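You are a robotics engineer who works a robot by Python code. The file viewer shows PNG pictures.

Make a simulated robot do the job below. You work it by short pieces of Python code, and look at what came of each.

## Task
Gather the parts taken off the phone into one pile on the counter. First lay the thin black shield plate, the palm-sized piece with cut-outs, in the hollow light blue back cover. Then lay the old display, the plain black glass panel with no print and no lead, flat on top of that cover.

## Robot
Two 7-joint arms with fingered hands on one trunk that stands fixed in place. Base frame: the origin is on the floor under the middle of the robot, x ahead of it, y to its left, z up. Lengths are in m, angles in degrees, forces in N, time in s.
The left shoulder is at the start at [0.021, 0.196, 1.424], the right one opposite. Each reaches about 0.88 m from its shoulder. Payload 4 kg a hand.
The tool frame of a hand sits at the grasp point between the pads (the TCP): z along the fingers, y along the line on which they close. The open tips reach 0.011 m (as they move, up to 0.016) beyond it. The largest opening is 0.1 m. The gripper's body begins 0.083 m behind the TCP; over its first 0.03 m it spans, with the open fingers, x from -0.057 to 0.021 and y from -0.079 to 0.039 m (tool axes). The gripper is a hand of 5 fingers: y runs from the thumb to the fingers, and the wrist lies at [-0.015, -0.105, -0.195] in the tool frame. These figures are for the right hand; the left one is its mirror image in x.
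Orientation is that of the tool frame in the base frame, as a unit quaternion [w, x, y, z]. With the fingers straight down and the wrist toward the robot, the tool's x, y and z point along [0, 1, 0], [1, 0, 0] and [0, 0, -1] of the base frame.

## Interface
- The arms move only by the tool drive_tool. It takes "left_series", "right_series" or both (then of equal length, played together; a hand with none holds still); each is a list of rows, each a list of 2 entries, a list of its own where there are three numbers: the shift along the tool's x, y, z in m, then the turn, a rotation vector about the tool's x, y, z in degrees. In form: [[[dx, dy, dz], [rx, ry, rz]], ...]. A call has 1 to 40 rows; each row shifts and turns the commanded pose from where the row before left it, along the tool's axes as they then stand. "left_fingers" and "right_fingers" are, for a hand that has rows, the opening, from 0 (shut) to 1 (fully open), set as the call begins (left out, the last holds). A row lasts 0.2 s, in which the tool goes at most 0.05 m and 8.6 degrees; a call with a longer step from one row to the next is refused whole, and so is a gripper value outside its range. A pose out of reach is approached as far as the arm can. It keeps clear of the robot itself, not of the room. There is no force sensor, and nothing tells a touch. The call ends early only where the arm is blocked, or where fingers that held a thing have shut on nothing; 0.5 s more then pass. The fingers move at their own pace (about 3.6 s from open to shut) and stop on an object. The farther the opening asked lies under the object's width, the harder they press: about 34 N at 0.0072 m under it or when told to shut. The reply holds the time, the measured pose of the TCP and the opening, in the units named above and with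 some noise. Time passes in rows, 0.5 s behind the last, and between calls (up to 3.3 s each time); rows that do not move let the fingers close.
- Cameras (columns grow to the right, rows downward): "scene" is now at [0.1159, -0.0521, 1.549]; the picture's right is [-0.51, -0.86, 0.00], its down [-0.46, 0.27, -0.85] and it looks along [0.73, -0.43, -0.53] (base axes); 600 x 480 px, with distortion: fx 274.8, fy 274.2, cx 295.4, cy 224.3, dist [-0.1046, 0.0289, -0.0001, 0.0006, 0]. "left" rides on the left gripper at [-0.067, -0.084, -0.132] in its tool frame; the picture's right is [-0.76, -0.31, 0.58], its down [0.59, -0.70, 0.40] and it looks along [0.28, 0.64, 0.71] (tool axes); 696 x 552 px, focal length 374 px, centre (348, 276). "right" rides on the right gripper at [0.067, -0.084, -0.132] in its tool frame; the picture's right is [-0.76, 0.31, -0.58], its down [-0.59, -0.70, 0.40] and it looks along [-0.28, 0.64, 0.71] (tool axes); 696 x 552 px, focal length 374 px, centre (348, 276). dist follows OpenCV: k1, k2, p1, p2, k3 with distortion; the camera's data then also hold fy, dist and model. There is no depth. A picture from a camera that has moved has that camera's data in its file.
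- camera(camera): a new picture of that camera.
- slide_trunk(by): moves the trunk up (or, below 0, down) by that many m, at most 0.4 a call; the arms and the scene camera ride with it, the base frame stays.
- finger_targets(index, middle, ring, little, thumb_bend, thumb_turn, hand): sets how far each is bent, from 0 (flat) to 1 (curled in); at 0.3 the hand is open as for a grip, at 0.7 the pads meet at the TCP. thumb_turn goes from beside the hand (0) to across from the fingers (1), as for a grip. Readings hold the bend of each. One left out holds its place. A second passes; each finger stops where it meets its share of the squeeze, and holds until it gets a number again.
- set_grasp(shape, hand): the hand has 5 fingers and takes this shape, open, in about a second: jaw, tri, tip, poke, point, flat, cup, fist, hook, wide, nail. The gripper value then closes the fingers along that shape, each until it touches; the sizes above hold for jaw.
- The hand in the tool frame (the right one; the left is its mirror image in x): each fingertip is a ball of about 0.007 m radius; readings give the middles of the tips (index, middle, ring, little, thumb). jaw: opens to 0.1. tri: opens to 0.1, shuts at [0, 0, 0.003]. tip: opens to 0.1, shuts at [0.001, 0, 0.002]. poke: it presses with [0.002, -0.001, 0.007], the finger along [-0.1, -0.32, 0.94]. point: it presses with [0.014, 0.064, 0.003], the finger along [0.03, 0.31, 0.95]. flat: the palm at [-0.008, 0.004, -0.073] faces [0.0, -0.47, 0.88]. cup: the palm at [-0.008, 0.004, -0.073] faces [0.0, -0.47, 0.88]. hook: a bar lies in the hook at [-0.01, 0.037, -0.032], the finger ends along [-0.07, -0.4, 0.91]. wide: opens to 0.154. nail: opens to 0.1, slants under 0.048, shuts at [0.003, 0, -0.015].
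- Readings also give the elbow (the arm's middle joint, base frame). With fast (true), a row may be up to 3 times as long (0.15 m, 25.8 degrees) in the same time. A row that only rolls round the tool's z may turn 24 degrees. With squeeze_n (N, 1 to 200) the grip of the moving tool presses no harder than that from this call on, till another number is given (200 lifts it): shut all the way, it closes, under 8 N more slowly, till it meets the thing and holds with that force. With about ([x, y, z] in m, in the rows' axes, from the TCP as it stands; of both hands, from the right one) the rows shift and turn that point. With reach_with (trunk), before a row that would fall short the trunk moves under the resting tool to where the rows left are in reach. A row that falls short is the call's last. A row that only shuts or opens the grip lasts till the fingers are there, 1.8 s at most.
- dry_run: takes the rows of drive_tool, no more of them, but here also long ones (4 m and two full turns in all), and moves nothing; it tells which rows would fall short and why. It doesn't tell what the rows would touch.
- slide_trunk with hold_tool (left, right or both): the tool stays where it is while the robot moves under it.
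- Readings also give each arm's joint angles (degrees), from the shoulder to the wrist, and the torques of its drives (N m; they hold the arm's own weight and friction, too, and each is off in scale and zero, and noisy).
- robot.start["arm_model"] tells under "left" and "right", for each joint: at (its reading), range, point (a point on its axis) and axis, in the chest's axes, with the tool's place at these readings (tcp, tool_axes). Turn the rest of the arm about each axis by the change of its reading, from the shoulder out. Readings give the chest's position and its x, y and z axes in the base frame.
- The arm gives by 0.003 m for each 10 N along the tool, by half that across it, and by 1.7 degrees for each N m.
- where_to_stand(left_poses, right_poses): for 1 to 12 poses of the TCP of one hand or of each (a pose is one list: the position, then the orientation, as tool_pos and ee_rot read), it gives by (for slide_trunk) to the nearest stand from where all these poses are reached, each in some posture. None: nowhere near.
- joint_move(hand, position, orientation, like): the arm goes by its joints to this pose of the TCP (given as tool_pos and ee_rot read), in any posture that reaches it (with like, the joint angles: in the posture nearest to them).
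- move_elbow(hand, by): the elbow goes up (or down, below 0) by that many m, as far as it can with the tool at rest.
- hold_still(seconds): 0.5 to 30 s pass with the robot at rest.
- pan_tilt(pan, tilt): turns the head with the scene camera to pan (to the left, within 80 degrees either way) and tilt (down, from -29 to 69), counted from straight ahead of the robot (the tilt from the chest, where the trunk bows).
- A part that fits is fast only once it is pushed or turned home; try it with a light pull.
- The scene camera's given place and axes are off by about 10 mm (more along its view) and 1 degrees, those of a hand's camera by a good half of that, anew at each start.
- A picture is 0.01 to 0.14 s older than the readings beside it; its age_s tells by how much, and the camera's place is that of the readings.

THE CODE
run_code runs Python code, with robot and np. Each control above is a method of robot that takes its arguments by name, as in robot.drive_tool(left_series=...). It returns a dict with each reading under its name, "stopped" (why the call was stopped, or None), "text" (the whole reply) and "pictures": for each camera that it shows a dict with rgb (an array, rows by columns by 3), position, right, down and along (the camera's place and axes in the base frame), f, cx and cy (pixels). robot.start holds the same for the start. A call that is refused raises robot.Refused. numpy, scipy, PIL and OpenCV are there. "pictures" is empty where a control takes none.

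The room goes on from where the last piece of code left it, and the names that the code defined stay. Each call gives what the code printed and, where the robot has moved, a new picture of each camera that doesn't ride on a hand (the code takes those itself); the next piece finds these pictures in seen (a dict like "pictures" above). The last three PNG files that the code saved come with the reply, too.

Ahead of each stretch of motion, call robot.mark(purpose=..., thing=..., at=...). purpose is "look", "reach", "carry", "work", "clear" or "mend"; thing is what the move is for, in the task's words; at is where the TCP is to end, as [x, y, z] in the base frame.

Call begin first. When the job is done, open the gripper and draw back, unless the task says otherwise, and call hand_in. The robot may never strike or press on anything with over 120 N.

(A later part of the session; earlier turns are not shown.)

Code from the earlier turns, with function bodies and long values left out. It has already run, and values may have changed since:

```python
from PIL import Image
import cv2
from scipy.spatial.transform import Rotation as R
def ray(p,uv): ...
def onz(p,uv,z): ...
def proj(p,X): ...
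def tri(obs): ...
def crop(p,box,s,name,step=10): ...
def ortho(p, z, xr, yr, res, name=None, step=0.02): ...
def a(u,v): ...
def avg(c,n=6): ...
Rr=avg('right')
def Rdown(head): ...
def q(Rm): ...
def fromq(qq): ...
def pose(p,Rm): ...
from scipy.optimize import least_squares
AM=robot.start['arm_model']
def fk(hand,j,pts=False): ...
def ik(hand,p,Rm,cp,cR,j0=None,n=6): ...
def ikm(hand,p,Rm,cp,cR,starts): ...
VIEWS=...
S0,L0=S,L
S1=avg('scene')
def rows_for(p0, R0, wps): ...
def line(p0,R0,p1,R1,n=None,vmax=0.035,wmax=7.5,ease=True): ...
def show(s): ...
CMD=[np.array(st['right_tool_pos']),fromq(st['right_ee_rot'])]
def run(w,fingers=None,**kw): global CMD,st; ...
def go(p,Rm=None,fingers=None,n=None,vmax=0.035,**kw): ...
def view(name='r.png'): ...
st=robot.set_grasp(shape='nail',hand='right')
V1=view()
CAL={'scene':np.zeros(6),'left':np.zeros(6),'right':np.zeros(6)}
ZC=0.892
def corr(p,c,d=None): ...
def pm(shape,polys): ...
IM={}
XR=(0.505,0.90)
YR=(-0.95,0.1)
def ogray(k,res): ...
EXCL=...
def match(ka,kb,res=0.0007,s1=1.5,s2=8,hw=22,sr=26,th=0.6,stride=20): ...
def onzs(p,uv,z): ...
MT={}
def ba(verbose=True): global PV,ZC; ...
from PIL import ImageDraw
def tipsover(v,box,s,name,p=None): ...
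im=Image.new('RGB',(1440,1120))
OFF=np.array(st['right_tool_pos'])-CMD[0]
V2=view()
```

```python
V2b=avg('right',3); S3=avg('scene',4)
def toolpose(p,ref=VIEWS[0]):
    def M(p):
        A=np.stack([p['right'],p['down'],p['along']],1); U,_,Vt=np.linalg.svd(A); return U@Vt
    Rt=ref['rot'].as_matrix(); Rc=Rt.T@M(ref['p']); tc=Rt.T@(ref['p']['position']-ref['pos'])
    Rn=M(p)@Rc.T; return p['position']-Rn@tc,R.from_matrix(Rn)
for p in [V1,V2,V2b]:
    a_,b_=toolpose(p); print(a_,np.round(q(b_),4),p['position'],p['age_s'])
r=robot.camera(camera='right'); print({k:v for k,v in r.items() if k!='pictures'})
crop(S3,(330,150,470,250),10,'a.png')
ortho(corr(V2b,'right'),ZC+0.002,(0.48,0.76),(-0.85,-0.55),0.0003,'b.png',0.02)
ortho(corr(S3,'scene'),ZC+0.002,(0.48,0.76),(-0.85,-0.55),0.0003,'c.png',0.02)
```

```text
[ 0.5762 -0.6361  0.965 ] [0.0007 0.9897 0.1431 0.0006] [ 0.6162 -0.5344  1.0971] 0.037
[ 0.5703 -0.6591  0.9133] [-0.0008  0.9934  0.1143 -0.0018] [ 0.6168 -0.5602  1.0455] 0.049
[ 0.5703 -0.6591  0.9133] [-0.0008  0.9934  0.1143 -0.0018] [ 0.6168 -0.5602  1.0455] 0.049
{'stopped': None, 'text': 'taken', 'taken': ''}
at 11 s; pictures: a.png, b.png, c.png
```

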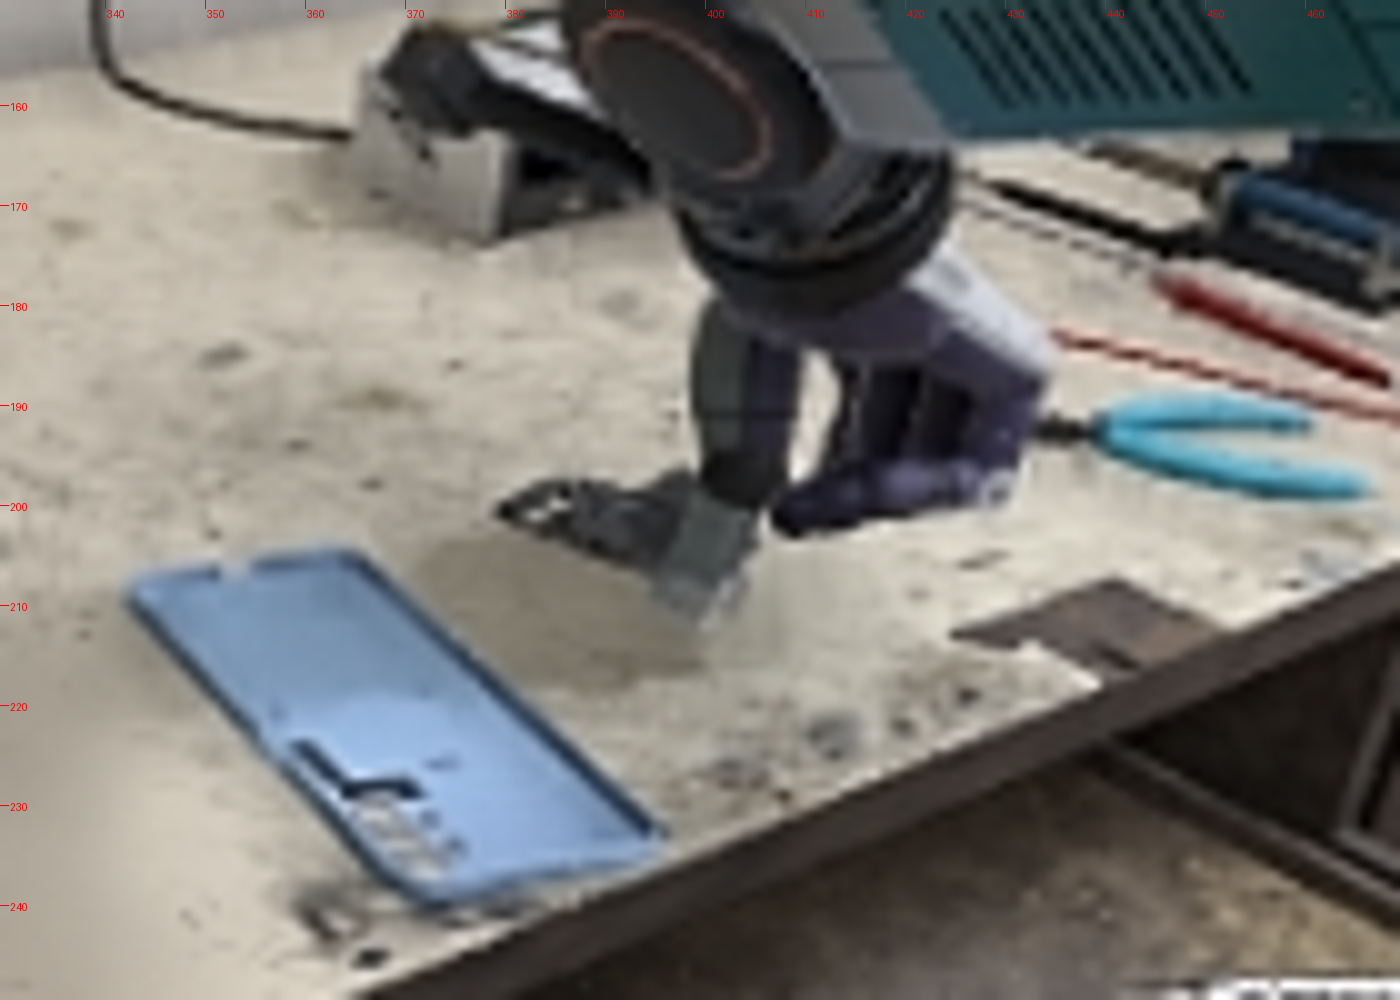

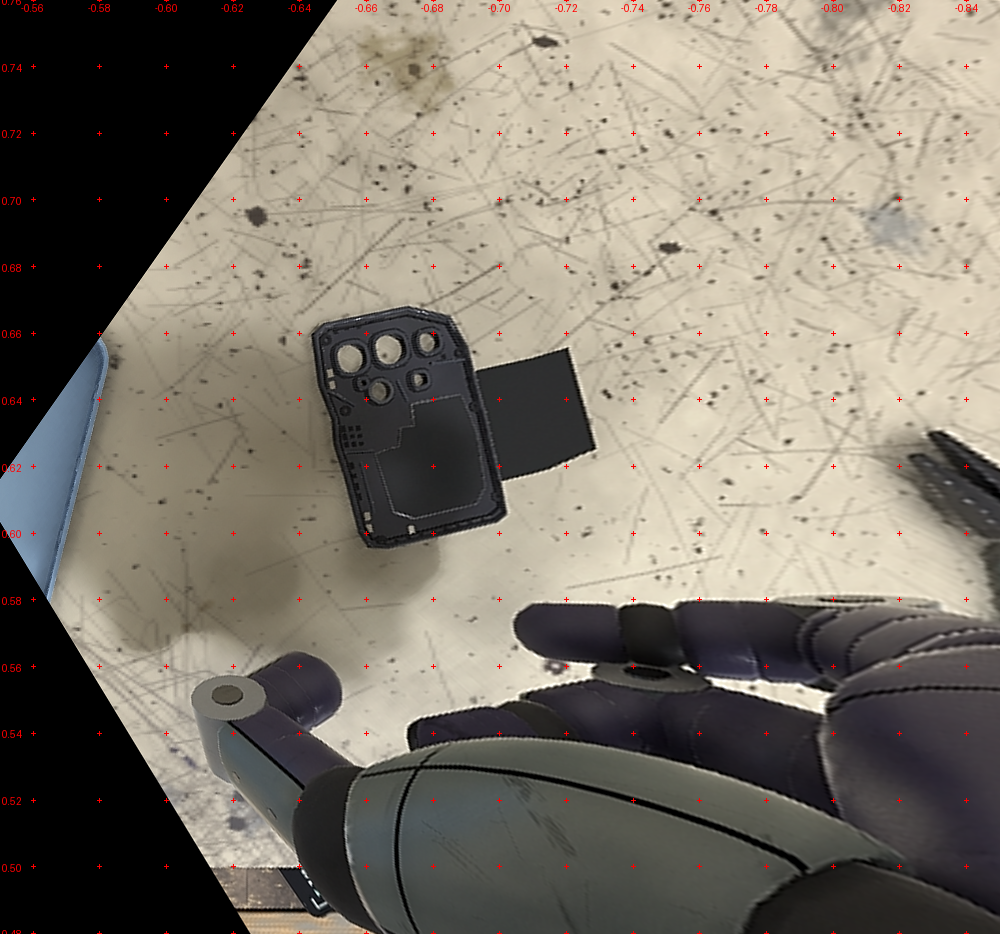

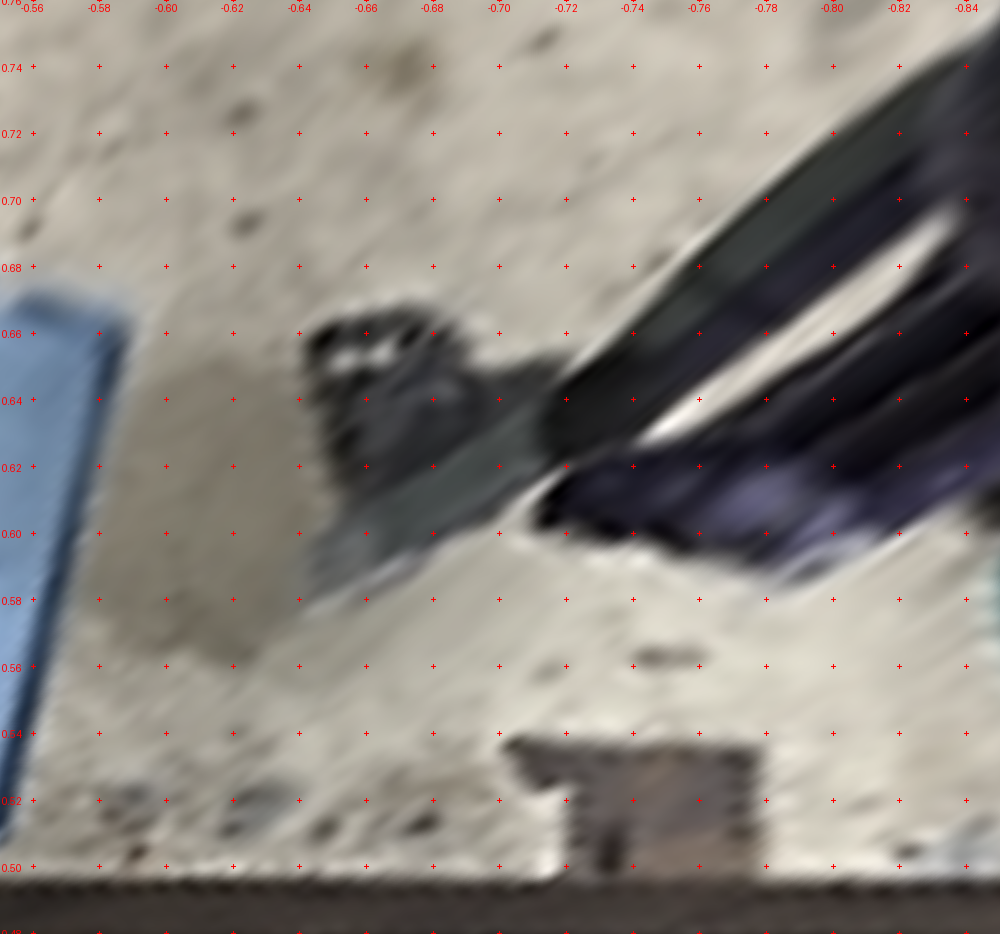

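```python
HM=[(362,280),(410,205),(460,170),(696,170),(696,552),(330,552),(335,510),(295,480),(305,400),(330,378),(385,400),(385,305)]
IM['R2']=dict(p=V2,c='right',m=pm(V2['rgb'].shape,[HM,[(300,0),(696,0),(696,200),(440,200),(385,140),(430,130)],[(160,215),(220,168),(260,180),(290,158),(340,200),(340,260),(305,318),(230,285)]]))
MT[('R2','R1')]=(match('R2','R1',res=0.0005,sr=16,stride=36),0.0004)
MT[('R2','R0')]=(match('R2','R0',sr=12,stride=14),0.0006)
import inspect
TIP=[] # (tip in tool frame, pixel)
def ba(pv=(0.001,0.003)):
    global ZC,PV
    keys=list(IM)
    def cams(x):
        cal={'scene':x[0:6],'left':x[6:12],'right':x[12:18]}
        return {k:corr(IM[k]['p'],IM[k]['c'],cal[IM[k]['c']]+x[19+6*i:25+6*i]) for i,k in enumerate(keys)}
    def f(x,det=False):
        C=cams(x); rs=[]
        for (a,b),(m,sg) in MT.items():
            if len(m)==0: continue
            e=(onzs(C[a],m[:,:2],x[18])-onzs(C[b],m[:,2:],x[18]))[:,:2]
            e=e*(2*0.899-IM[a]['p']['position'][2]-IM[b]['p']['position'][2])/(2*x[18]-C[a]['position'][2]-C[b]['position'][2])
            n=np.linalg.norm(e,axis=1)
            if det: print(a,b,len(m),round(np.median(n)*1000,2),end=' | ')
            w=np.sqrt(np.log1p((n/sg)**2+1e-12))/(n+1e-9); rs.append((e*w[:,None]).ravel())
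        pr=np.r_[[.007,.007,.012],[.012]*3,[.004,.004,.007],[.007]*3,[.004,.004,.007],[.007]*3]
        rs.append(x[:18]/pr); rs.append(x[19:]/np.tile([pv[0]]*3+[pv[1]]*3,len(keys)))
        return np.concatenate(rs)
    x0=np.r_[CAL['scene'],CAL['left'],CAL['right'],ZC,np.zeros(6*len(keys))]
    r=least_squares(f,x0,x_scale=0.005,max_nfev=60); x=r.x
    CAL['scene'],CAL['left'],CAL['right'],ZC=x[0:6],x[6:12],x[12:18],x[18]
    PV=cams(x); f(x,True); sd=np.sqrt(np.diag(np.linalg.inv(r.jac.T@r.jac)))
    print();print(CAL,ZC); print('sd',sd[12:19]); print(dict(zip(keys,x[19:].reshape(-1,6))))
ba()
for k in ['R0','R1','R2']: print(k,PV[k]['position'],PV[k]['position'][2]-ZC)
w=[([0.650,-0.668,0.912],Rdown(-77)),([0.650,-0.668,0.892],Rdown(-77)),([0.650,-0.668,0.93],Rdown(-77)),([0.58,-0.51,0.93],Rdown(-13))]
print(robot.dry_run(right_series=rows_for(CMD[0],CMD[1],w))['text'])
cp=np.array(st['chest position']); cR=np.array(st['chest axes']).T
print(ikm('right',[0.650,-0.668,0.892],Rdown(-77),cp,cR,[st['right_joint angles'],[70,40,-50,45,20,-90,90]]))
ortho(PV['R2'],ZC+0.002,(0.58,0.68),(-0.74,-0.62),0.0001,'b.png',0.01)
crop(V2,(160,155,345,320),7,'a.png')
```

```text
R1 R0 28 0.09 | R0 L0 52 0.16 | R0 S0 88 0.44 | R0 S1 88 0.45 | R1 S0 34 0.49 | R1 S1 49 0.46 | L0 S0 81 0.23 | L0 S1 81 0.23 | S0 S1 160 0.36 | R2 R1 85 0.03 | R2 R0 14 0.13 | 
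{'scene': array([-0.0014, -0.0041, -0.0041,  0.0083, -0.    , -0.001 ]), 'left': array([-0.0006, -0.0002,  0.0014,  0.0121,  0.005 , -0.0064]), 'right': array([ 0.0004,  0.0028,  0.0022,  0.0075, -0.0063,  0.0028])} 0.8988466741023958
sd [0.0022 0.0018 0.0028 0.003  0.0027 0.0034 0.0035]
{'R0': array([ 0.    ,  0.0001,  0.0001,  0.0005, -0.0002, -0.0009]), 'R1': array([ 0.0002,  0.0003, -0.0004, -0.0006, -0.0001,  0.0007]), 'L0': array([-0.    , -0.    ,  0.    ,  0.0022,  0.0009, -0.0012]), 'S0': array([-0.0002, -0.0002,  0.0003, -0.0001,  0.0001, -0.0004]), 'S1': array([ 0.0002,  0.0001, -0.0003,  0.0006, -0.0001,  0.0003]), 'R2': array([-0.0002, -0.0002,  0.0004,  0.0015, -0.0008,  0.0007])}
R0 [ 0.3289 -0.429   1.2243] 0.3254090087624494
R1 [ 0.6134 -0.5344  1.0949] 0.19608011501947809
R2 [ 0.6144 -0.5607  1.0428] 0.14394658518747827
right hand would fall short: row 1, 2, 3 (row 1: joint 1 at its end (1 is at the shoulder); short by 0.035 m and 0.0 degrees; another posture of the arm reaches the last pose; with reach_with the robot looks for a place from which the rows are in reach)
right fingertips at the last pose, as now bent (base frame): [[0.609, -0.518, 0.945], [0.565, -0.518, 0.963], [0.557, -0.53, 0.972], [0.556, -0.54, 0.98], [0.549, -0.504, 0.943]]
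[(np.float64(29.8), array([-66., 143.,   0.,  42., 126., -39.,  74.])), (np.float64(11.0), array([ 85.,  37., -37.,  11.,  13., -63.,  54.]))]
at 11 s; pictures: scene, b.png, a.png
```

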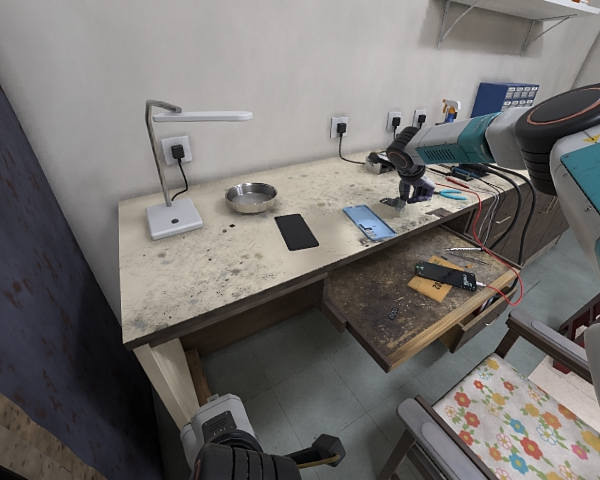

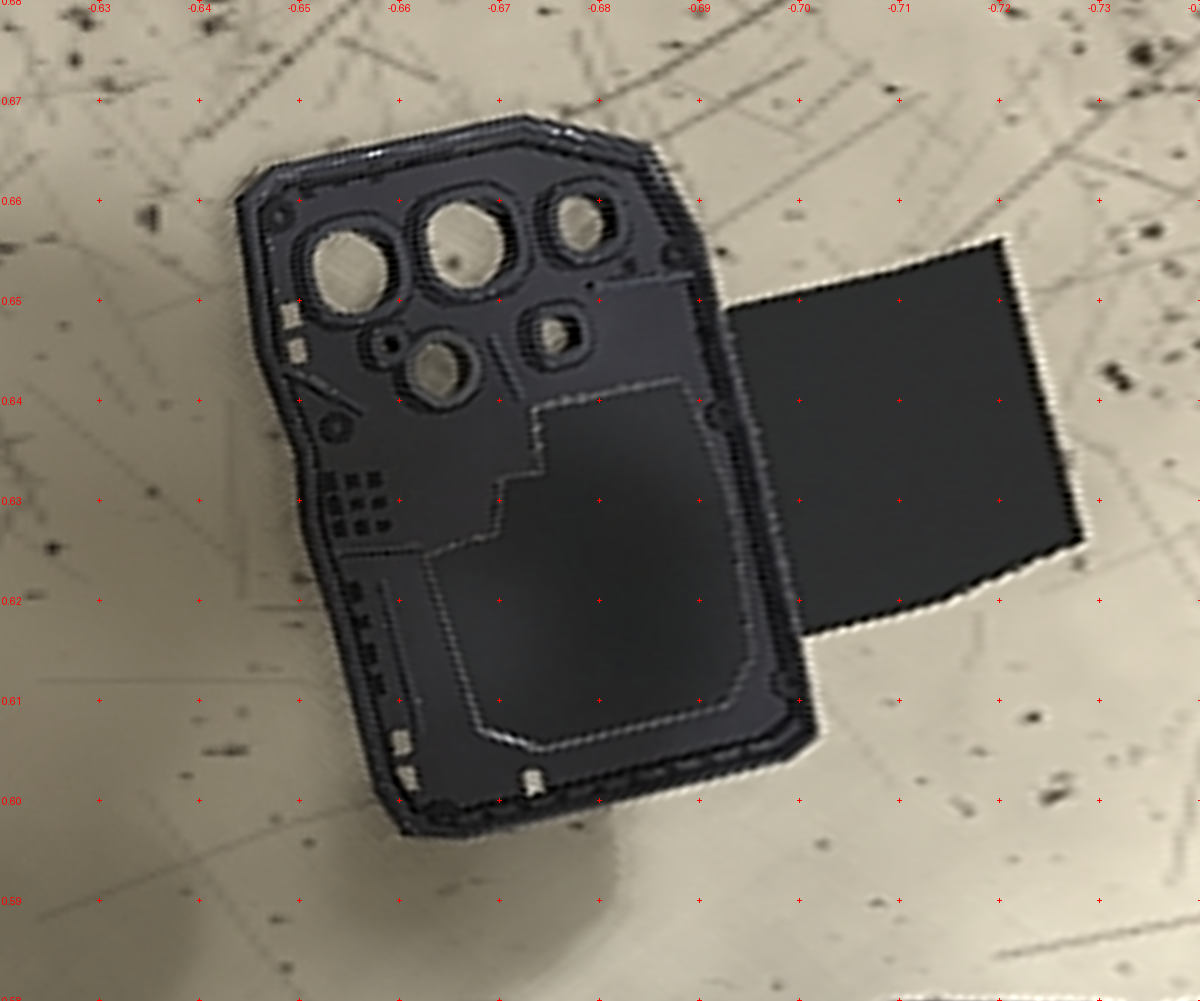

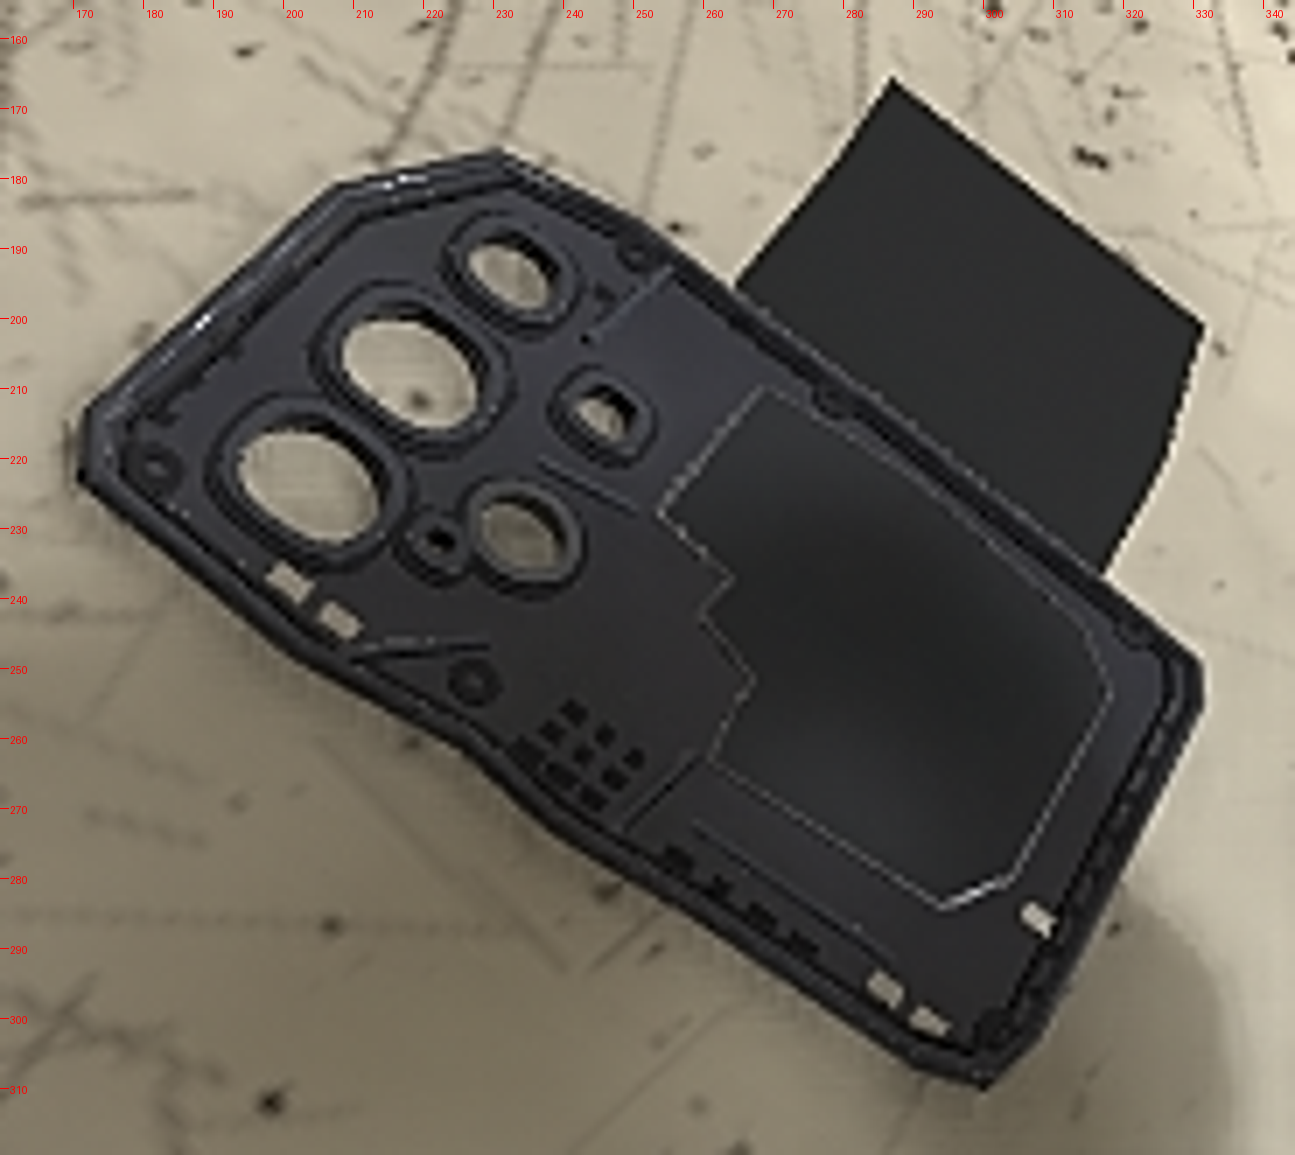

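```python
G=[0.650,-0.668,0.894]
print(robot.dry_run(right_series=rows_for(CMD[0],CMD[1],[(G,Rdown(-77))]))['text'])
for g,h in [(G,-77),([0.650,-0.668,0.92],-77),([0.607,-0.679,0.894],-77),([0.632,-0.674,0.894],-77),([0.632,-0.674,0.894],13),([0.67,-0.68,0.894],-77),([0.69,-0.70,0.894],-77)]:
    print(g,h,robot.where_to_stand(right_poses=[pose(g,Rdown(h))])['text'])
for t in [0,8,15]:
    Rt=Rdown(-77)*R.from_rotvec([0,np.radians(t),0]); print(t,Rt.apply([0,0,1]))
    print(ikm('right',G,Rt,cp,cR,[st['right_joint angles'],[70,40,-50,45,20,-90,90],[95,30,-120,40,86,-80,100],[50,40,20,40,-30,-70,40],[40,60,60,40,-30,-70,40]]))
    print(robot.dry_run(right_series=rows_for(CMD[0],CMD[1],[(G,Rt)]))['text'])
```

```text
right hand would fall short: row 1 (row 1: joint 1 at its end (1 is at the shoulder); short by 0.038 m and 0.0 degrees; the last pose is in reach with the trunk moved by -0.1 m; with reach_with the robot looks for a place from which the rows are in reach)
right fingertips at the last pose, as now bent (base frame): [[0.657, -0.7, 0.909], [0.638, -0.66, 0.927], [0.623, -0.658, 0.936], [0.613, -0.662, 0.944], [0.643, -0.639, 0.907]]
[0.65, -0.668, 0.894] -77 by: None
[0.65, -0.668, 0.92] -77 by: None
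[0.607, -0.679, 0.894] -77 by: -0.2
[0.632, -0.674, 0.894] -77 by: None
[0.632, -0.674, 0.894] 13 by: None
[0.67, -0.68, 0.894] -77 by: None
[0.69, -0.7, 0.894] -77 by: None
0 [ 0.  0. -1.]
[(np.float64(29.2), array([-66., 143.,   0.,  41., 127., -40.,  73.])), (np.float64(10.9), array([ 85.,  37., -36.,  11.,  13., -63.,  54.])), (np.float64(10.9), array([  92.,   38., -108.,   11.,   78.,  -59.,   59.])), (np.float64(10.9), array([ 84.,  34.,  -4.,  11., -17., -63.,  51.])), (np.float64(10.9), array([ 84.,  36., -24.,  11.,   2., -63.,  53.]))]
right hand would fall short: row 1 (row 1: joint 1 at its end (1 is at the shoulder); short by 0.038 m and 0.0 degrees; the last pose is in reach with the trunk moved by -0.1 m; with reach_with the robot looks for a place from which the rows are in reach)
right fingertips at the last pose, as now bent (base frame): [[0.657, -0.7, 0.909], [0.638, -0.66, 0.927], [0.623, -0.658, 0.936], [0.613, -0.662, 0.944], [0.643, -0.639, 0.907]]
8 [ 0.1356  0.0313 -0.9903]
[(np.float64(16.8), array([-66., 142.,   0.,  42., 130., -35.,  75.])), (np.float64(0.0), array([ 79.,  41., -35.,  21.,  19., -64.,  57.])), (np.float64(0.0), array([  96.,   44., -121.,   21.,   89.,  -53.,   66.])), (np.float64(0.0), array([ 77.,  34.,   9.,  21., -20., -64.,  49.])), (np.float64(0.0), array([ 78.,  39., -20.,  21.,   6., -65.,  54.]))]
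right hand would fall short: row 1 (row 1: joint 1 at its end (1 is at the shoulder); short by 0.027 m and 3.0 degrees; another posture of the arm reaches the last pose; with reach_with the robot looks for a place from which the rows are in reach)
right fingertips at the last pose, as now bent (base frame): [[0.655, -0.7, 0.909], [0.633, -0.661, 0.925], [0.617, -0.66, 0.932], [0.607, -0.663, 0.939], [0.641, -0.64, 0.907]]
15 [ 0.2522  0.0582 -0.9659]
[(np.float64(6.7), array([-66., 140.,   0.,  43., 132., -30.,  75.])), (np.float64(0.0), array([ 69.,  46., -27.,  37.,  21., -66.,  62.])), (np.float64(0.0), array([  98.,   53., -115.,   37.,   78.,  -50.,   78.])), (np.float64(0.0), array([ 67.,  35.,  12.,  37., -11., -67.,  48.])), (np.float64(0.0), array([ 67.,  42., -12.,  37.,   9., -67.,  57.]))]
right hand would fall short: row 1 (row 1: joint 1 at its end (1 is at the shoulder); short by 0.009 m and 2.0 degrees; another posture of the arm reaches the last pose; with reach_with the robot looks for a place from which the rows are in reach)
right fingertips at the last pose, as now bent (base frame): [[0.653, -0.701, 0.908], [0.63, -0.662, 0.923], [0.613, -0.661, 0.928], [0.602, -0.664, 0.933], [0.64, -0.64, 0.906]]
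at 11 s; pictures: scene
```

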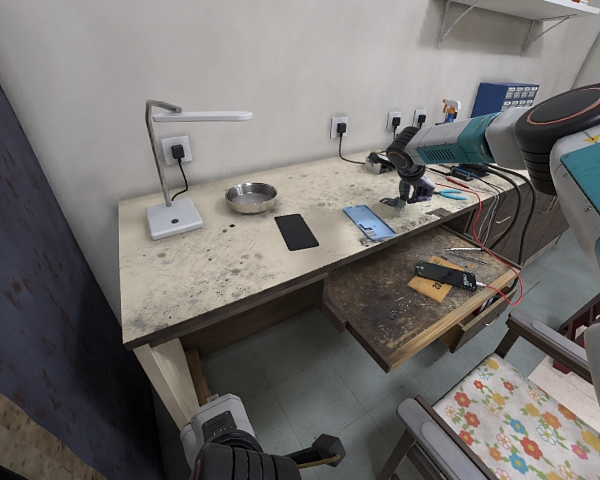

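```python
u=np.array([0.83,-0.55,0])
for d in [0.005,0.01,0.015,0.02,0.03,0.04]:
    print(d,robot.dry_run(right_series=rows_for(CMD[0],CMD[1],[(G+u*d,Rdown(-77))]))['text'].split('\n')[0])
for d in [-0.02,-0.04,-0.06,-0.08]:
    print(d,robot.where_to_stand(right_poses=[pose(G+u*d,Rdown(-77))])['text'],robot.dry_run(right_series=rows_for(CMD[0],CMD[1],[(G+u*d,Rdown(-77))]))['text'].split('\n')[0])
print(robot.dry_run(right_series=rows_for(CMD[0],CMD[1],[([0.58,-0.51,0.93],Rdown(-13)),([0.648,-0.343,0.94],Rdown(-103)),([0.648,-0.343,0.905],Rdown(-103)),([0.588,-0.528,0.93],Rdown(-103))]))['text'])
for p,h in [([0.648,-0.343,0.905],-103),([0.588,-0.528,0.92],-103),([0.58,-0.51,0.9],-13)]:
    print(ikm('right',p,Rdown(h),cp,cR,[st['right_joint angles'],[70,40,-50,45,20,-90,90],[95,30,-120,40,86,-80,100]]))
```

```text
0.005 right hand would fall short: row 1 (row 1: joint 1 at its end (1 is at the shoulder); short by 0.042 m and 0.0 degrees; the last pose is in reach with the trunk moved by -0.1 m; with reach_with the robot looks for a place from which the rows are in reach)
0.01 right hand would fall short: row 1 (row 1: joint 1 at its end (1 is at the shoulder); short by 0.05 m and 0.0 degrees; the last pose is in reach with the trunk moved by -0.15 m; with reach_with the robot looks for a place from which the rows are in reach)
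0.015 right hand would fall short: row 1 (row 1: joint 1 at its end (1 is at the shoulder); short by 0.054 m and 0.0 degrees; the last pose is in reach with the trunk moved by -0.2 m; with reach_with the robot looks for a place from which the rows are in reach)
0.02 right hand would fall short: row 1 (row 1: joint 1 at its end (1 is at the shoulder); short by 0.058 m and 0.0 degrees; no clear posture reaches the last pose from here; with reach_with the robot looks for a place from which the rows are in reach)
0.03 right hand would fall short: row 1 (row 1: joint 1 at its end (1 is at the shoulder); short by 0.068 m and 0.0 degrees; no clear posture reaches the last pose from here; with reach_with the robot looks for a place from which the rows are in reach)
0.04 right hand would fall short: row 1 (row 1: joint 1 at its end (1 is at the shoulder); short by 0.077 m and 0.0 degrees; no clear posture reaches the last pose from here; with reach_with the robot looks for a place from which the rows are in reach)
-0.02 by: -0.2 right hand would fall short: row 1 (row 1: joint 1 at its end (1 is at the shoulder); short by 0.019 m and 0.0 degrees; another posture of the arm reaches the last pose; with reach_with the robot looks for a place from which the rows are in reach)
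-0.04 by: -0.2 every row is in reach
-0.06 by: -0.2 every row is in reach
-0.08 by: -0.2 every row is in reach
right hand would fall short: row 2, 3, 4 (row 2: joint 1, 2 at its end (1 is at the shoulder); short by 0.022 m and 10.0 degrees; another posture of the arm reaches the last pose; with reach_with the robot looks for a place from which the rows are in reach)
right fingertips at the last pose, as now bent (base frame): [[0.581, -0.56, 0.945], [0.581, -0.516, 0.963], [0.568, -0.508, 0.972], [0.558, -0.507, 0.98], [0.595, -0.5, 0.943]]
[(np.float64(29.8), array([-66., 147.,  49.,  71.,  88., -87., 135.])), (np.float64(0.0), array([ 106.,   27., -124.,   56.,   86.,  -95.,  129.])), (np.float64(0.0), array([ 106.,   27., -124.,   56.,   86.,  -95.,  129.]))]
[(np.float64(0.0), array([-60., 138.,  32.,  63.,  92., -80., 117.])), (np.float64(0.0), array([ 110.,   49., -122.,   63.,   74.,  -91.,  116.])), (np.float64(0.0), array([ 110.,   49., -122.,   63.,   74.,  -91.,  116.]))]
[(np.float64(0.0), array([-41., 118.,  18.,  86.,  91., -28.,  35.])), (np.float64(0.0), array([ 45.,  68., -31.,  86.,  59., -65.,  22.])), (np.float64(0.0), array([ 114.,   74., -121.,   86.,   77.,  -44.,   32.]))]
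at 11 s; pictures: scene
```

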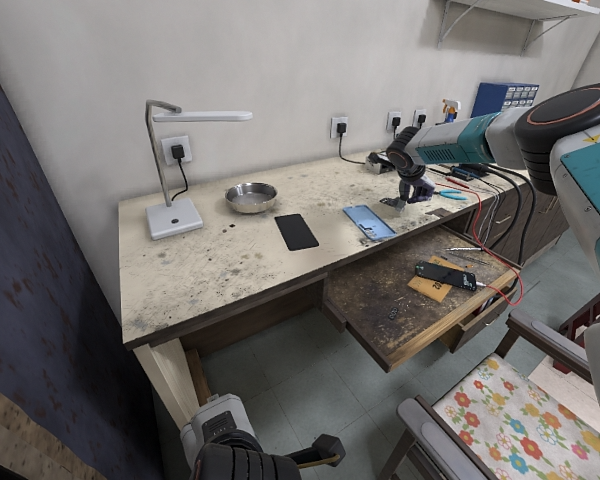

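```python
def ikj3(p,Rm,j3,s,cp,cR):
    pt=cR.T@(np.array(p)-cp); Rt=cR.T@Rm.as_matrix(); lo,hi=np.array(AM['right']['range']).T
    def f(j):
        a,b=fk('right',j); return np.r_[(a-pt)*1000,200*R.from_matrix(b@Rt.T).as_rotvec(),0.1*(j[2]-j3)]
    r=least_squares(f,np.clip(s,lo+1,hi-1),bounds=(lo,hi),x_scale=50); return np.linalg.norm(r.fun[:6]),r.x
e,ja=ikj3([0.565,-0.64,0.99],Rdown(-77),42,st['right_joint angles'],cp,cR); print(e,ja)
for j3 in [-20,-50,-80,-100,-120]:
    e,jb=ikj3([0.615,-0.655,0.98],Rdown(-77),j3,[85,45,j3,40,-j3*0.7,-70,70],cp,cR); print(j3,round(e,1),jb.round(0))
    for t in [0.15,0.3,0.5,0.7,0.85,1]:
        a_,b_,pts=fk('right',ja+t*(jb-ja),True); print('   ',(cp+cR@a_).round(3),'z',(cR@b_)[:,2].round(2),'elbow',(cp+cR@pts[3]).round(2))
```

```text
7.865946243752925e-13 [-51.6129 119.2606  42.      64.1356  75.1575 -71.9909  81.0108]
-20 0.0 [ 77.  43. -20.  40.   5. -87.  50.]
    [ 0.463 -0.774  1.057] z [ 0.07 -0.11 -0.99] elbow [ 0.14 -0.52  1.22]
    [ 0.36  -0.85   1.042] z [ 0.08 -0.12 -0.99] elbow [ 0.09 -0.54  1.18]
    [ 0.31  -0.866  0.943] z [ 0.06 -0.01 -1.  ] elbow [ 0.08 -0.54  1.1 ]
    [ 0.389 -0.807  0.866] z [ 0.02  0.11 -0.99] elbow [ 0.15 -0.51  1.04]
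    [ 0.502 -0.736  0.881] z [-0.01  0.11 -0.99] elbow [ 0.23 -0.47  1.04]
    [ 0.615 -0.655  0.98 ] z [ 0. -0. -1.] elbow [ 0.3  -0.42  1.09]
-50 0.0 [ 84.  50. -50.  40.  29. -85.  59.]
    [ 0.46  -0.77   1.045] z [ 0.06 -0.08 -0.99] elbow [ 0.14 -0.52  1.23]
    [ 0.359 -0.839  1.021] z [ 0.06 -0.06 -1.  ] elbow [ 0.09 -0.53  1.19]
    [ 0.317 -0.845  0.92 ] z [ 0.05  0.07 -1.  ] elbow [ 0.08 -0.54  1.11]
    [ 0.4   -0.784  0.851] z [ 0.01  0.17 -0.98] elbow [ 0.15 -0.52  1.06]
    [ 0.509 -0.72   0.875] z [-0.02  0.15 -0.99] elbow [ 0.22 -0.49  1.07]
    [ 0.615 -0.655  0.98 ] z [ 0. -0. -1.] elbow [ 0.28 -0.44  1.11]
-80 0.0 [ 95.  53. -80.  40.  49. -80.  65.]
    [ 0.452 -0.77   1.034] z [ 0.05 -0.06 -1.  ] elbow [ 0.14 -0.52  1.23]
    [ 0.351 -0.833  0.997] z [ 0.06 -0.01 -1.  ] elbow [ 0.09 -0.53  1.19]
    [ 0.318 -0.826  0.886] z [ 0.05  0.15 -0.99] elbow [ 0.08 -0.54  1.12]
    [ 0.41  -0.757  0.823] z [ 0.01  0.24 -0.97] elbow [ 0.15 -0.52  1.07]
    [ 0.518 -0.7    0.86 ] z [-0.03  0.19 -0.98] elbow [ 0.22 -0.49  1.09]
    [ 0.615 -0.655  0.98 ] z [ 0. -0. -1.] elbow [ 0.28 -0.45  1.15]
-100 0.0 [ 103.   53. -100.   40.   62.  -75.   68.]
    [ 0.445 -0.771  1.026] z [ 0.04 -0.04 -1.  ] elbow [ 0.14 -0.52  1.23]
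    [ 0.342 -0.83   0.976] z [ 0.06  0.03 -1.  ] elbow [ 0.09 -0.53  1.19]
    [ 0.317 -0.81   0.855] z [ 0.05  0.21 -0.98] elbow [ 0.09 -0.54  1.12]
    [ 0.418 -0.734  0.797] z [-0.    0.3  -0.95] elbow [ 0.16 -0.52  1.08]
    [ 0.526 -0.682  0.845] z [-0.04  0.22 -0.97] elbow [ 0.22 -0.49  1.1 ]
    [ 0.615 -0.655  0.98 ] z [ 0. -0. -1.] elbow [ 0.28 -0.45  1.17]
-120 0.0 [ 111.   52. -120.   40.   75.  -70.   70.]
    [ 0.437 -0.773  1.015] z [ 0.04 -0.02 -1.  ] elbow [ 0.14 -0.52  1.23]
    [ 0.331 -0.825  0.95 ] z [ 0.06  0.08 -0.99] elbow [ 0.09 -0.54  1.19]
    [ 0.316 -0.788  0.816] z [ 0.05  0.28 -0.96] elbow [ 0.09 -0.54  1.11]
    [ 0.426 -0.703  0.766] z [-0.01  0.37 -0.93] elbow [ 0.17 -0.51  1.08]
    [ 0.533 -0.66   0.827] z [-0.05  0.26 -0.97] elbow [ 0.23 -0.48  1.11]
    [ 0.615 -0.655  0.98 ] z [ 0. -0. -1.] elbow [ 0.28 -0.45  1.19]
at 11 s; pictures: none, as the robot has not moved
```

```python
robot.mark(purpose='reach',thing='shield plate',at=[0.61,-0.655,1.0])
CMD[0]=np.array([0.571,-0.658,0.913])
go([0.565,-0.645,1.02],Rdown(-77.2),vmax=0.035)
try:
    st=robot.joint_move(hand='right',position=[0.61,-0.655,1.0],orientation=q(Rdown(-77.2)),like=[88,50,-60,40,36,-84,60]); show(st)
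    CMD=[np.array([0.61,-0.655,1.0]),Rdown(-77.2)]
    V3=view()
except robot.Refused as e: print('refused',e)
```

```text
{'stopped': None, 'time_s': 12.6, 'right_tool_pos': [0.5667, -0.6422, 1.0186], 'right_ee_rot': [-0.001, 0.994, 0.109, -0.001], 'right_finger_gap': 0.0477, 'right_bend': [0.59, 0.91, 0.94, 0.96, 0.41, 1.0], 'right_fingertips': [[0.0015, 0.0307, -0.0145], [-0.0087, -0.0115, -0.0321], [-0.0231, -0.0175, -0.041], [-0.0334, -0.0159, -0.0493], [0.001, -0.0318, -0.0126]], 'right_joint angles': [-45.9, 123.0, 33.9, 61.9, 81.5, -71.1, 79.1], 'right_joint torques': [16.98, 8.81, 4.99, -3.14, -0.75, 0.1, -0.03], 'right_elbow': [0.2213, -0.4769, 1.2454], 'chest position': [0.0282, -0.0002, 1.1429]}
{'stopped': None, 'time_s': 17.7, 'right_tool_pos': [0.6102, -0.6556, 0.9985], 'right_ee_rot': [-0.001, 0.993, 0.114, -0.001], 'right_finger_gap': 0.0477, 'right_bend': [0.59, 0.91, 0.94, 0.96, 0.41, 1.0], 'right_fingertips': [[0.0015, 0.0307, -0.0145], [-0.0087, -0.0115, -0.0321], [-0.0231, -0.0175, -0.041], [-0.0334, -0.0159, -0.0493], [0.001, -0.0318, -0.0126]], 'right_joint angles': [87.7, 52.0, -56.0, 42.0, 33.3, -86.1, 59.1], 'right_joint torques': [19.51, 2.5, 4.07, 4.07, -0.62, 0.28, -0.1], 'right_elbow': [0.2805, -0.4512, 1.129], 'chest position': [0.0282, -0.0002, 1.1434]}
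at 18 s; pictures: scene, r.png
```

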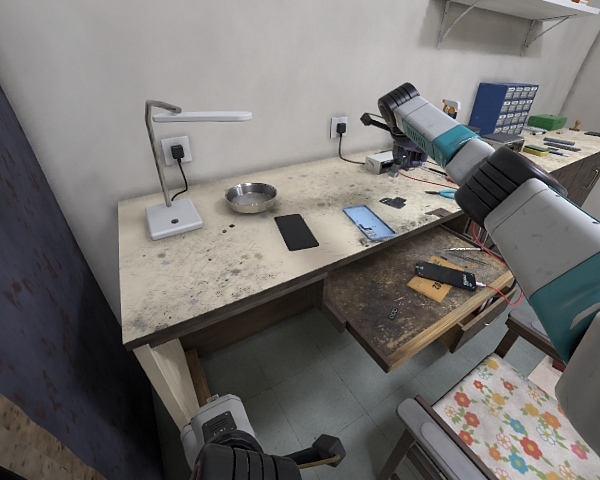

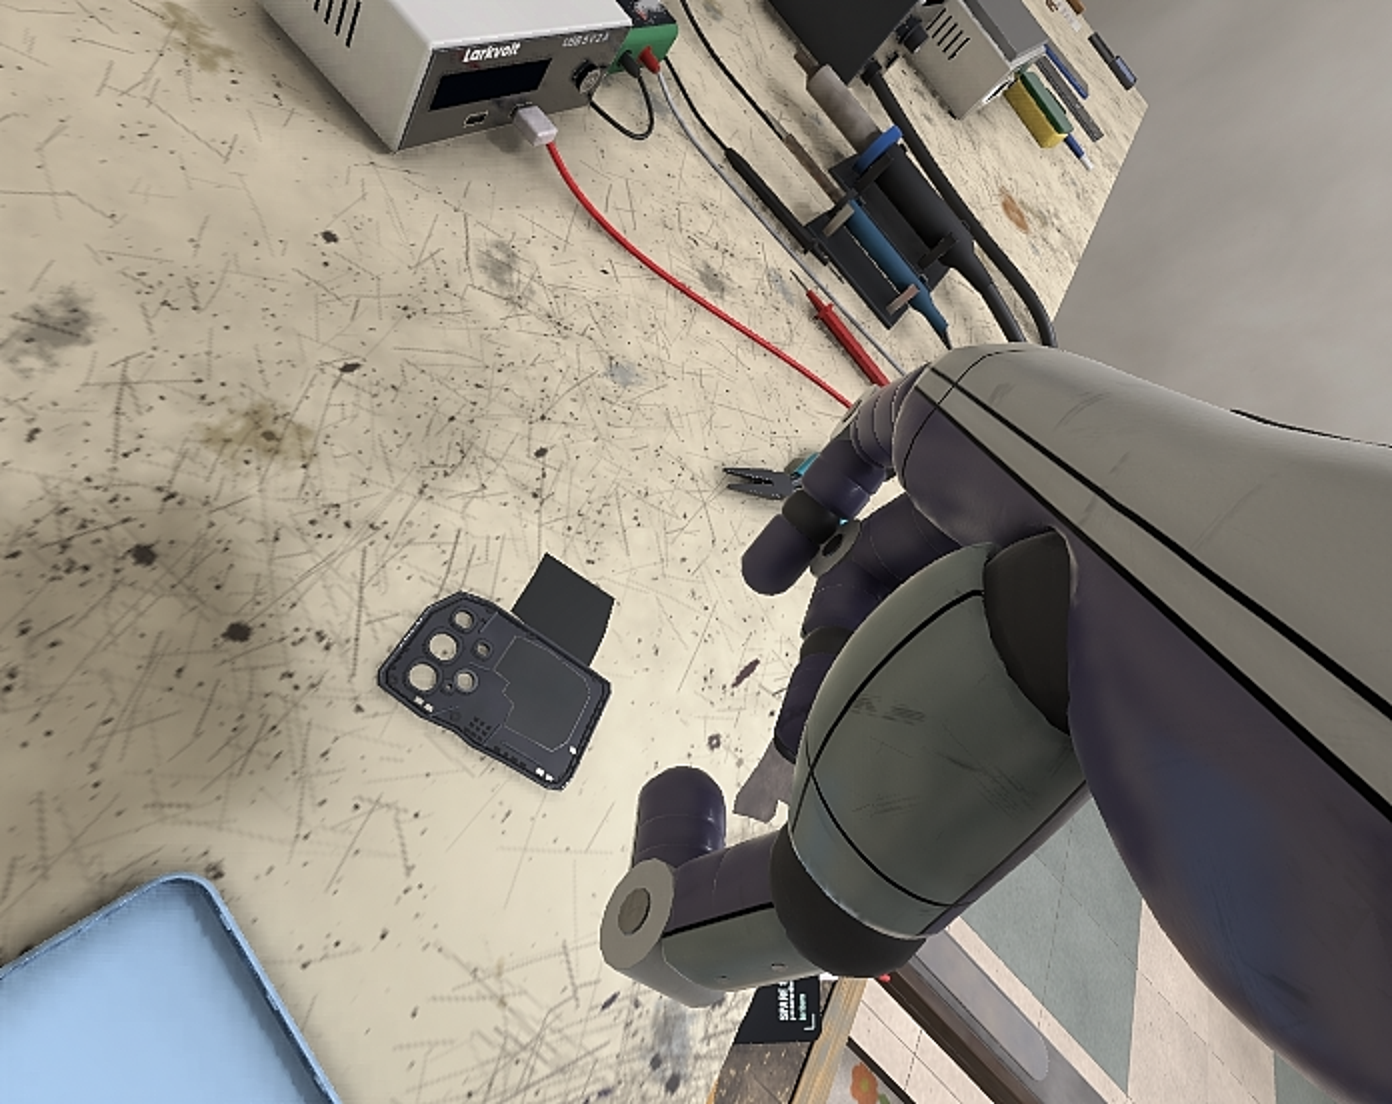

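```python
print(robot.dry_run(right_series=rows_for(CMD[0],CMD[1],[([0.65,-0.668,0.91],Rdown(-77.2)),(G,Rdown(-77.2))]))['text'])
IM['R3']=dict(p=V3,c='right',m=pm(V3['rgb'].shape,[HM,[(120,0),(696,0),(696,200),(440,215),(270,90),(195,85)],[(182,340),(225,290),(255,298),(273,270),(313,298),(312,350),(282,402),(220,375)]]))
MT[('R3','R1')]=(match('R3','R1',res=0.0005,sr=16,stride=40),0.0004)
MT[('R3','R2')]=(match('R3','R2',res=0.0005,sr=16,stride=36),0.0004)
MT[('R3','R0')]=(match('R3','R0',sr=12,stride=14),0.0006)
ba()
ortho(PV['R3'],ZC+0.002,(0.58,0.68),(-0.74,-0.62),0.0001,'b.png',0.01)
```

```text
right hand would fall short: row 1, 2 (row 1: the arm is stretched; short by 0.028 m and 0.0 degrees; the last pose is in reach with the trunk moved by -0.1 m; with reach_with the robot looks for a place from which the rows are in reach)
right fingertips at the last pose, as now bent (base frame): [[0.658, -0.698, 0.908], [0.639, -0.659, 0.926], [0.624, -0.656, 0.935], [0.614, -0.66, 0.943], [0.644, -0.638, 0.906]]
R1 R0 28 0.09 | R0 L0 52 0.16 | R0 S0 88 0.45 | R0 S1 88 0.45 | R1 S0 34 0.52 | R1 S1 49 0.5 | L0 S0 81 0.23 | L0 S1 81 0.23 | S0 S1 160 0.36 | R2 R1 85 0.04 | R2 R0 14 0.12 | R3 R1 106 0.04 | R3 R2 96 0.03 | R3 R0 22 0.12 | 
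{'scene': array([-0.0014, -0.0042, -0.004 ,  0.0083,  0.0002, -0.0008]), 'left': array([-0.0006, -0.0003,  0.0014,  0.0123,  0.0051, -0.0062]), 'right': array([ 0.0004,  0.0029,  0.0024,  0.0075, -0.0065,  0.0031])} 0.8987854746795279
sd [0.0022 0.0017 0.0027 0.0029 0.0026 0.0033 0.0035]
{'R0': array([ 0.0001,  0.0001,  0.    ,  0.0004,  0.0001, -0.0009]), 'R1': array([ 0.0002,  0.0001, -0.0003, -0.0008, -0.0001,  0.0012]), 'L0': array([-0.    , -0.    ,  0.    ,  0.0023,  0.0009, -0.0011]), 'S0': array([-0.0002, -0.0002,  0.0003, -0.0001,  0.0001, -0.0003]), 'S1': array([ 0.0002,  0.0001, -0.0003,  0.0006, -0.0001,  0.0003]), 'R2': array([-0.0001, -0.0004,  0.0005,  0.0013, -0.0009,  0.0011]), 'R3': array([-0.0002,  0.0004, -0.0001,  0.0004, -0.0002, -0.0009])}
at 18 s; pictures: scene, b.png
```

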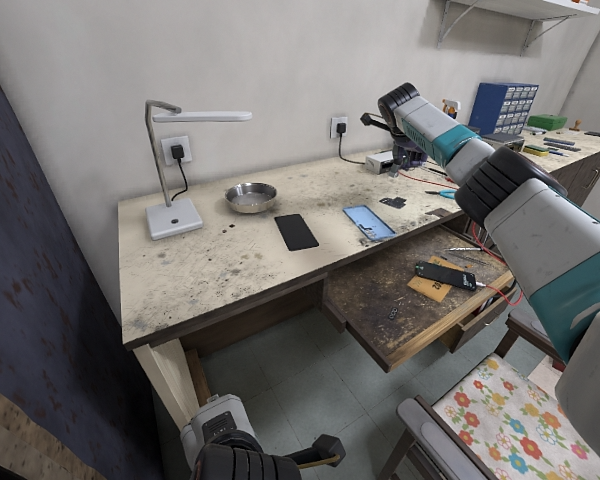

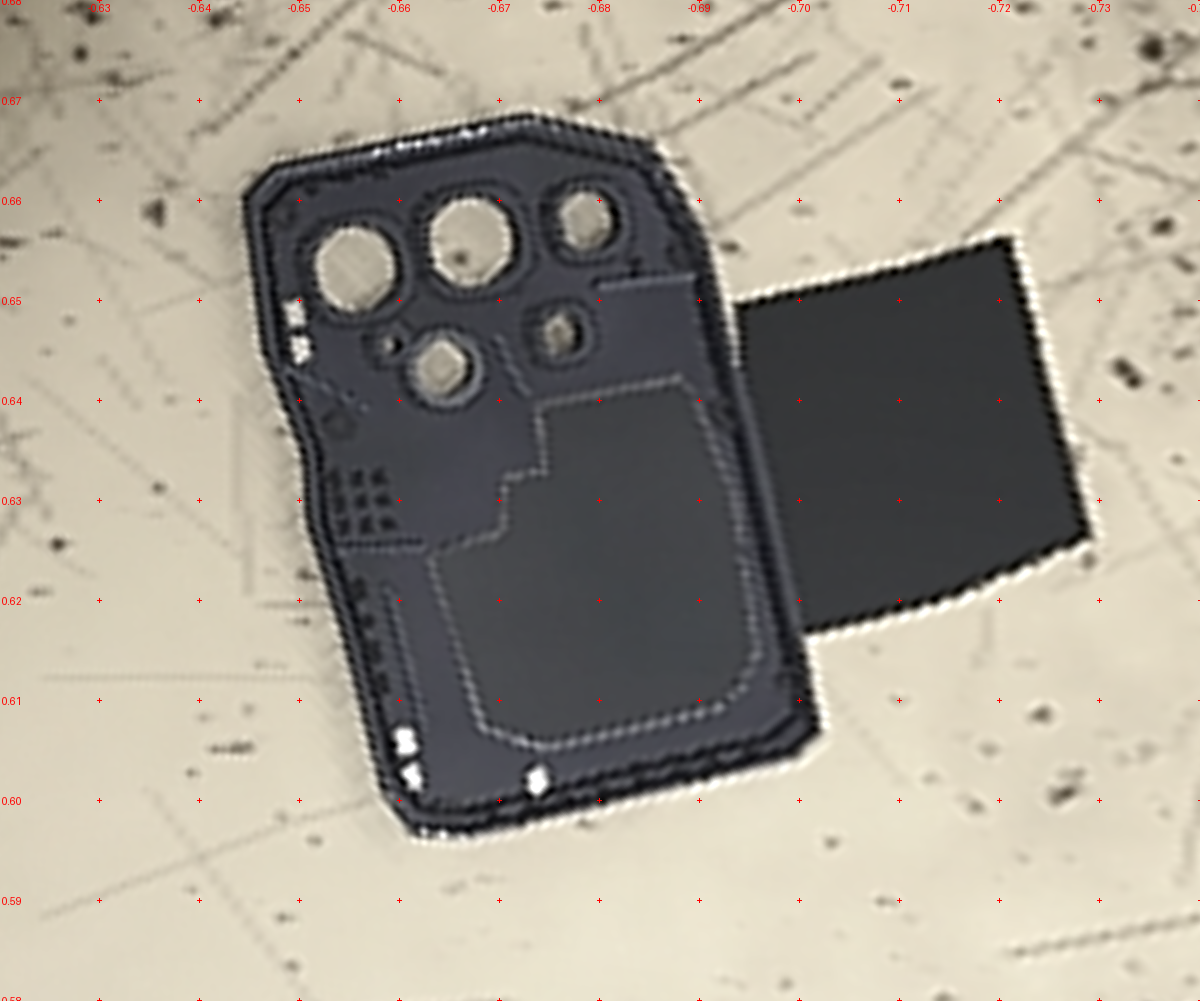

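```python
robot.mark(purpose='reach',thing='shield plate',at=[0.65,-0.6685,0.899])
go([0.618,-0.658,0.935],vmax=0.035)
st=robot.slide_trunk(by=-0.2,hold_tool='right'); print(st['text'])
cp=np.array(st['chest position']); cR=np.array(st['chest axes']).T
for t in [0,2,4]:
    Rt=Rdown(-77.2)*R.from_rotvec([0,np.radians(t),0])
    print(t,robot.dry_run(right_series=rows_for(CMD[0],CMD[1],[([0.65,-0.6685,0.905],Rt),([0.65,-0.6685,0.892],Rt)]))['text'].split('\n')[0])
V4=view()
```

```text
{'stopped': None, 'time_s': 18.8, 'right_tool_pos': [0.6173, -0.6592, 0.9357], 'right_ee_rot': [-0.002, 0.993, 0.114, 0.0], 'right_finger_gap': 0.0477, 'right_bend': [0.59, 0.91, 0.94, 0.96, 0.41, 1.0], 'right_fingertips': [[0.0015, 0.0307, -0.0145], [-0.0087, -0.0115, -0.0321], [-0.0231, -0.0175, -0.041], [-0.0334, -0.0159, -0.0493], [0.001, -0.0318, -0.0126]], 'right_joint angles': [81.8, 50.0, -55.0, 37.6, 33.2, -79.1, 61.2], 'right_joint torques': [19.3, 4.03, 3.65, 3.89, -0.62, 0.24, 0.02], 'right_elbow': [0.2848, -0.4448, 1.1032], 'chest position': [0.0281, -0.0001, 1.1434]}
time_s: 22.1
left_tool_pos: [0.3084, -0.0521, 0.6377]
left_ee_rot: [-0.001, 0.707, 0.707, 0.001]
left_finger_gap: 0.0997
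left_shape: jaw
left_bend: [0.3, 0.3, 0.3, 0.3, 0.3, 0.98]
left_fingertips: [[-0.0064, 0.0547, -0.0003], [0.0114, 0.0573, 0.0039], [0.0277, 0.0579, -0.0003], [0.043, 0.0533, -0.0211], [-0.0001, -0.0581, 0.0027]]
left_joint angles: [11.3, -1.6, -64.1, 140.3, -41.2, -114.0, 37.2]
left_joint torques: [1.99, -5.69, 0.11, 5.74, -0.26, 0.84, 0.1]
left_elbow: [0.0901, 0.1583, 0.6115]
right_tool_pos: [0.6174, -0.659, 0.938]
right_ee_rot: [-0.001, 0.993, 0.114, 0.0]
right_finger_gap: 0.0477
right_shape: nail
right_bend: [0.59, 0.91, 0.94, 0.96, 0.41, 1.0]
right_fingertips: [[0.0015, 0.0307, -0.0145], [-0.0087, -0.0115, -0.0321], [-0.0231, -0.0175, -0.041], [-0.0334, -0.0159, -0.0493], [0.001, -0.0318, -0.0126]]
right_joint angles: [109.7, 55.3, -53.6, 47.7, 29.9, -99.4, 51.1]
right_joint torques: [17.79, -0.93, 3.76, 4.12, -0.54, 0.44, -0.03]
right_elbow: [0.3104, -0.4665, 0.9856]
trunk travel left (down, up): [-0.154, 0.592]
chest position: [0.0796, -0.0006, 0.9582]
chest axes: [[0.964, 0.0002, -0.2659], [-0.0001, 1.0, 0.0002], [0.2659, -0.0002, 0.964]]
head pan, tilt: [-30.4, 32.0]
stopped: the arm was blocked; the commanded pose is now the measured one
0 every row is in reach
2 every row is in reach
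4 every row is in reach
at 22 s; pictures: scene, r.png
```

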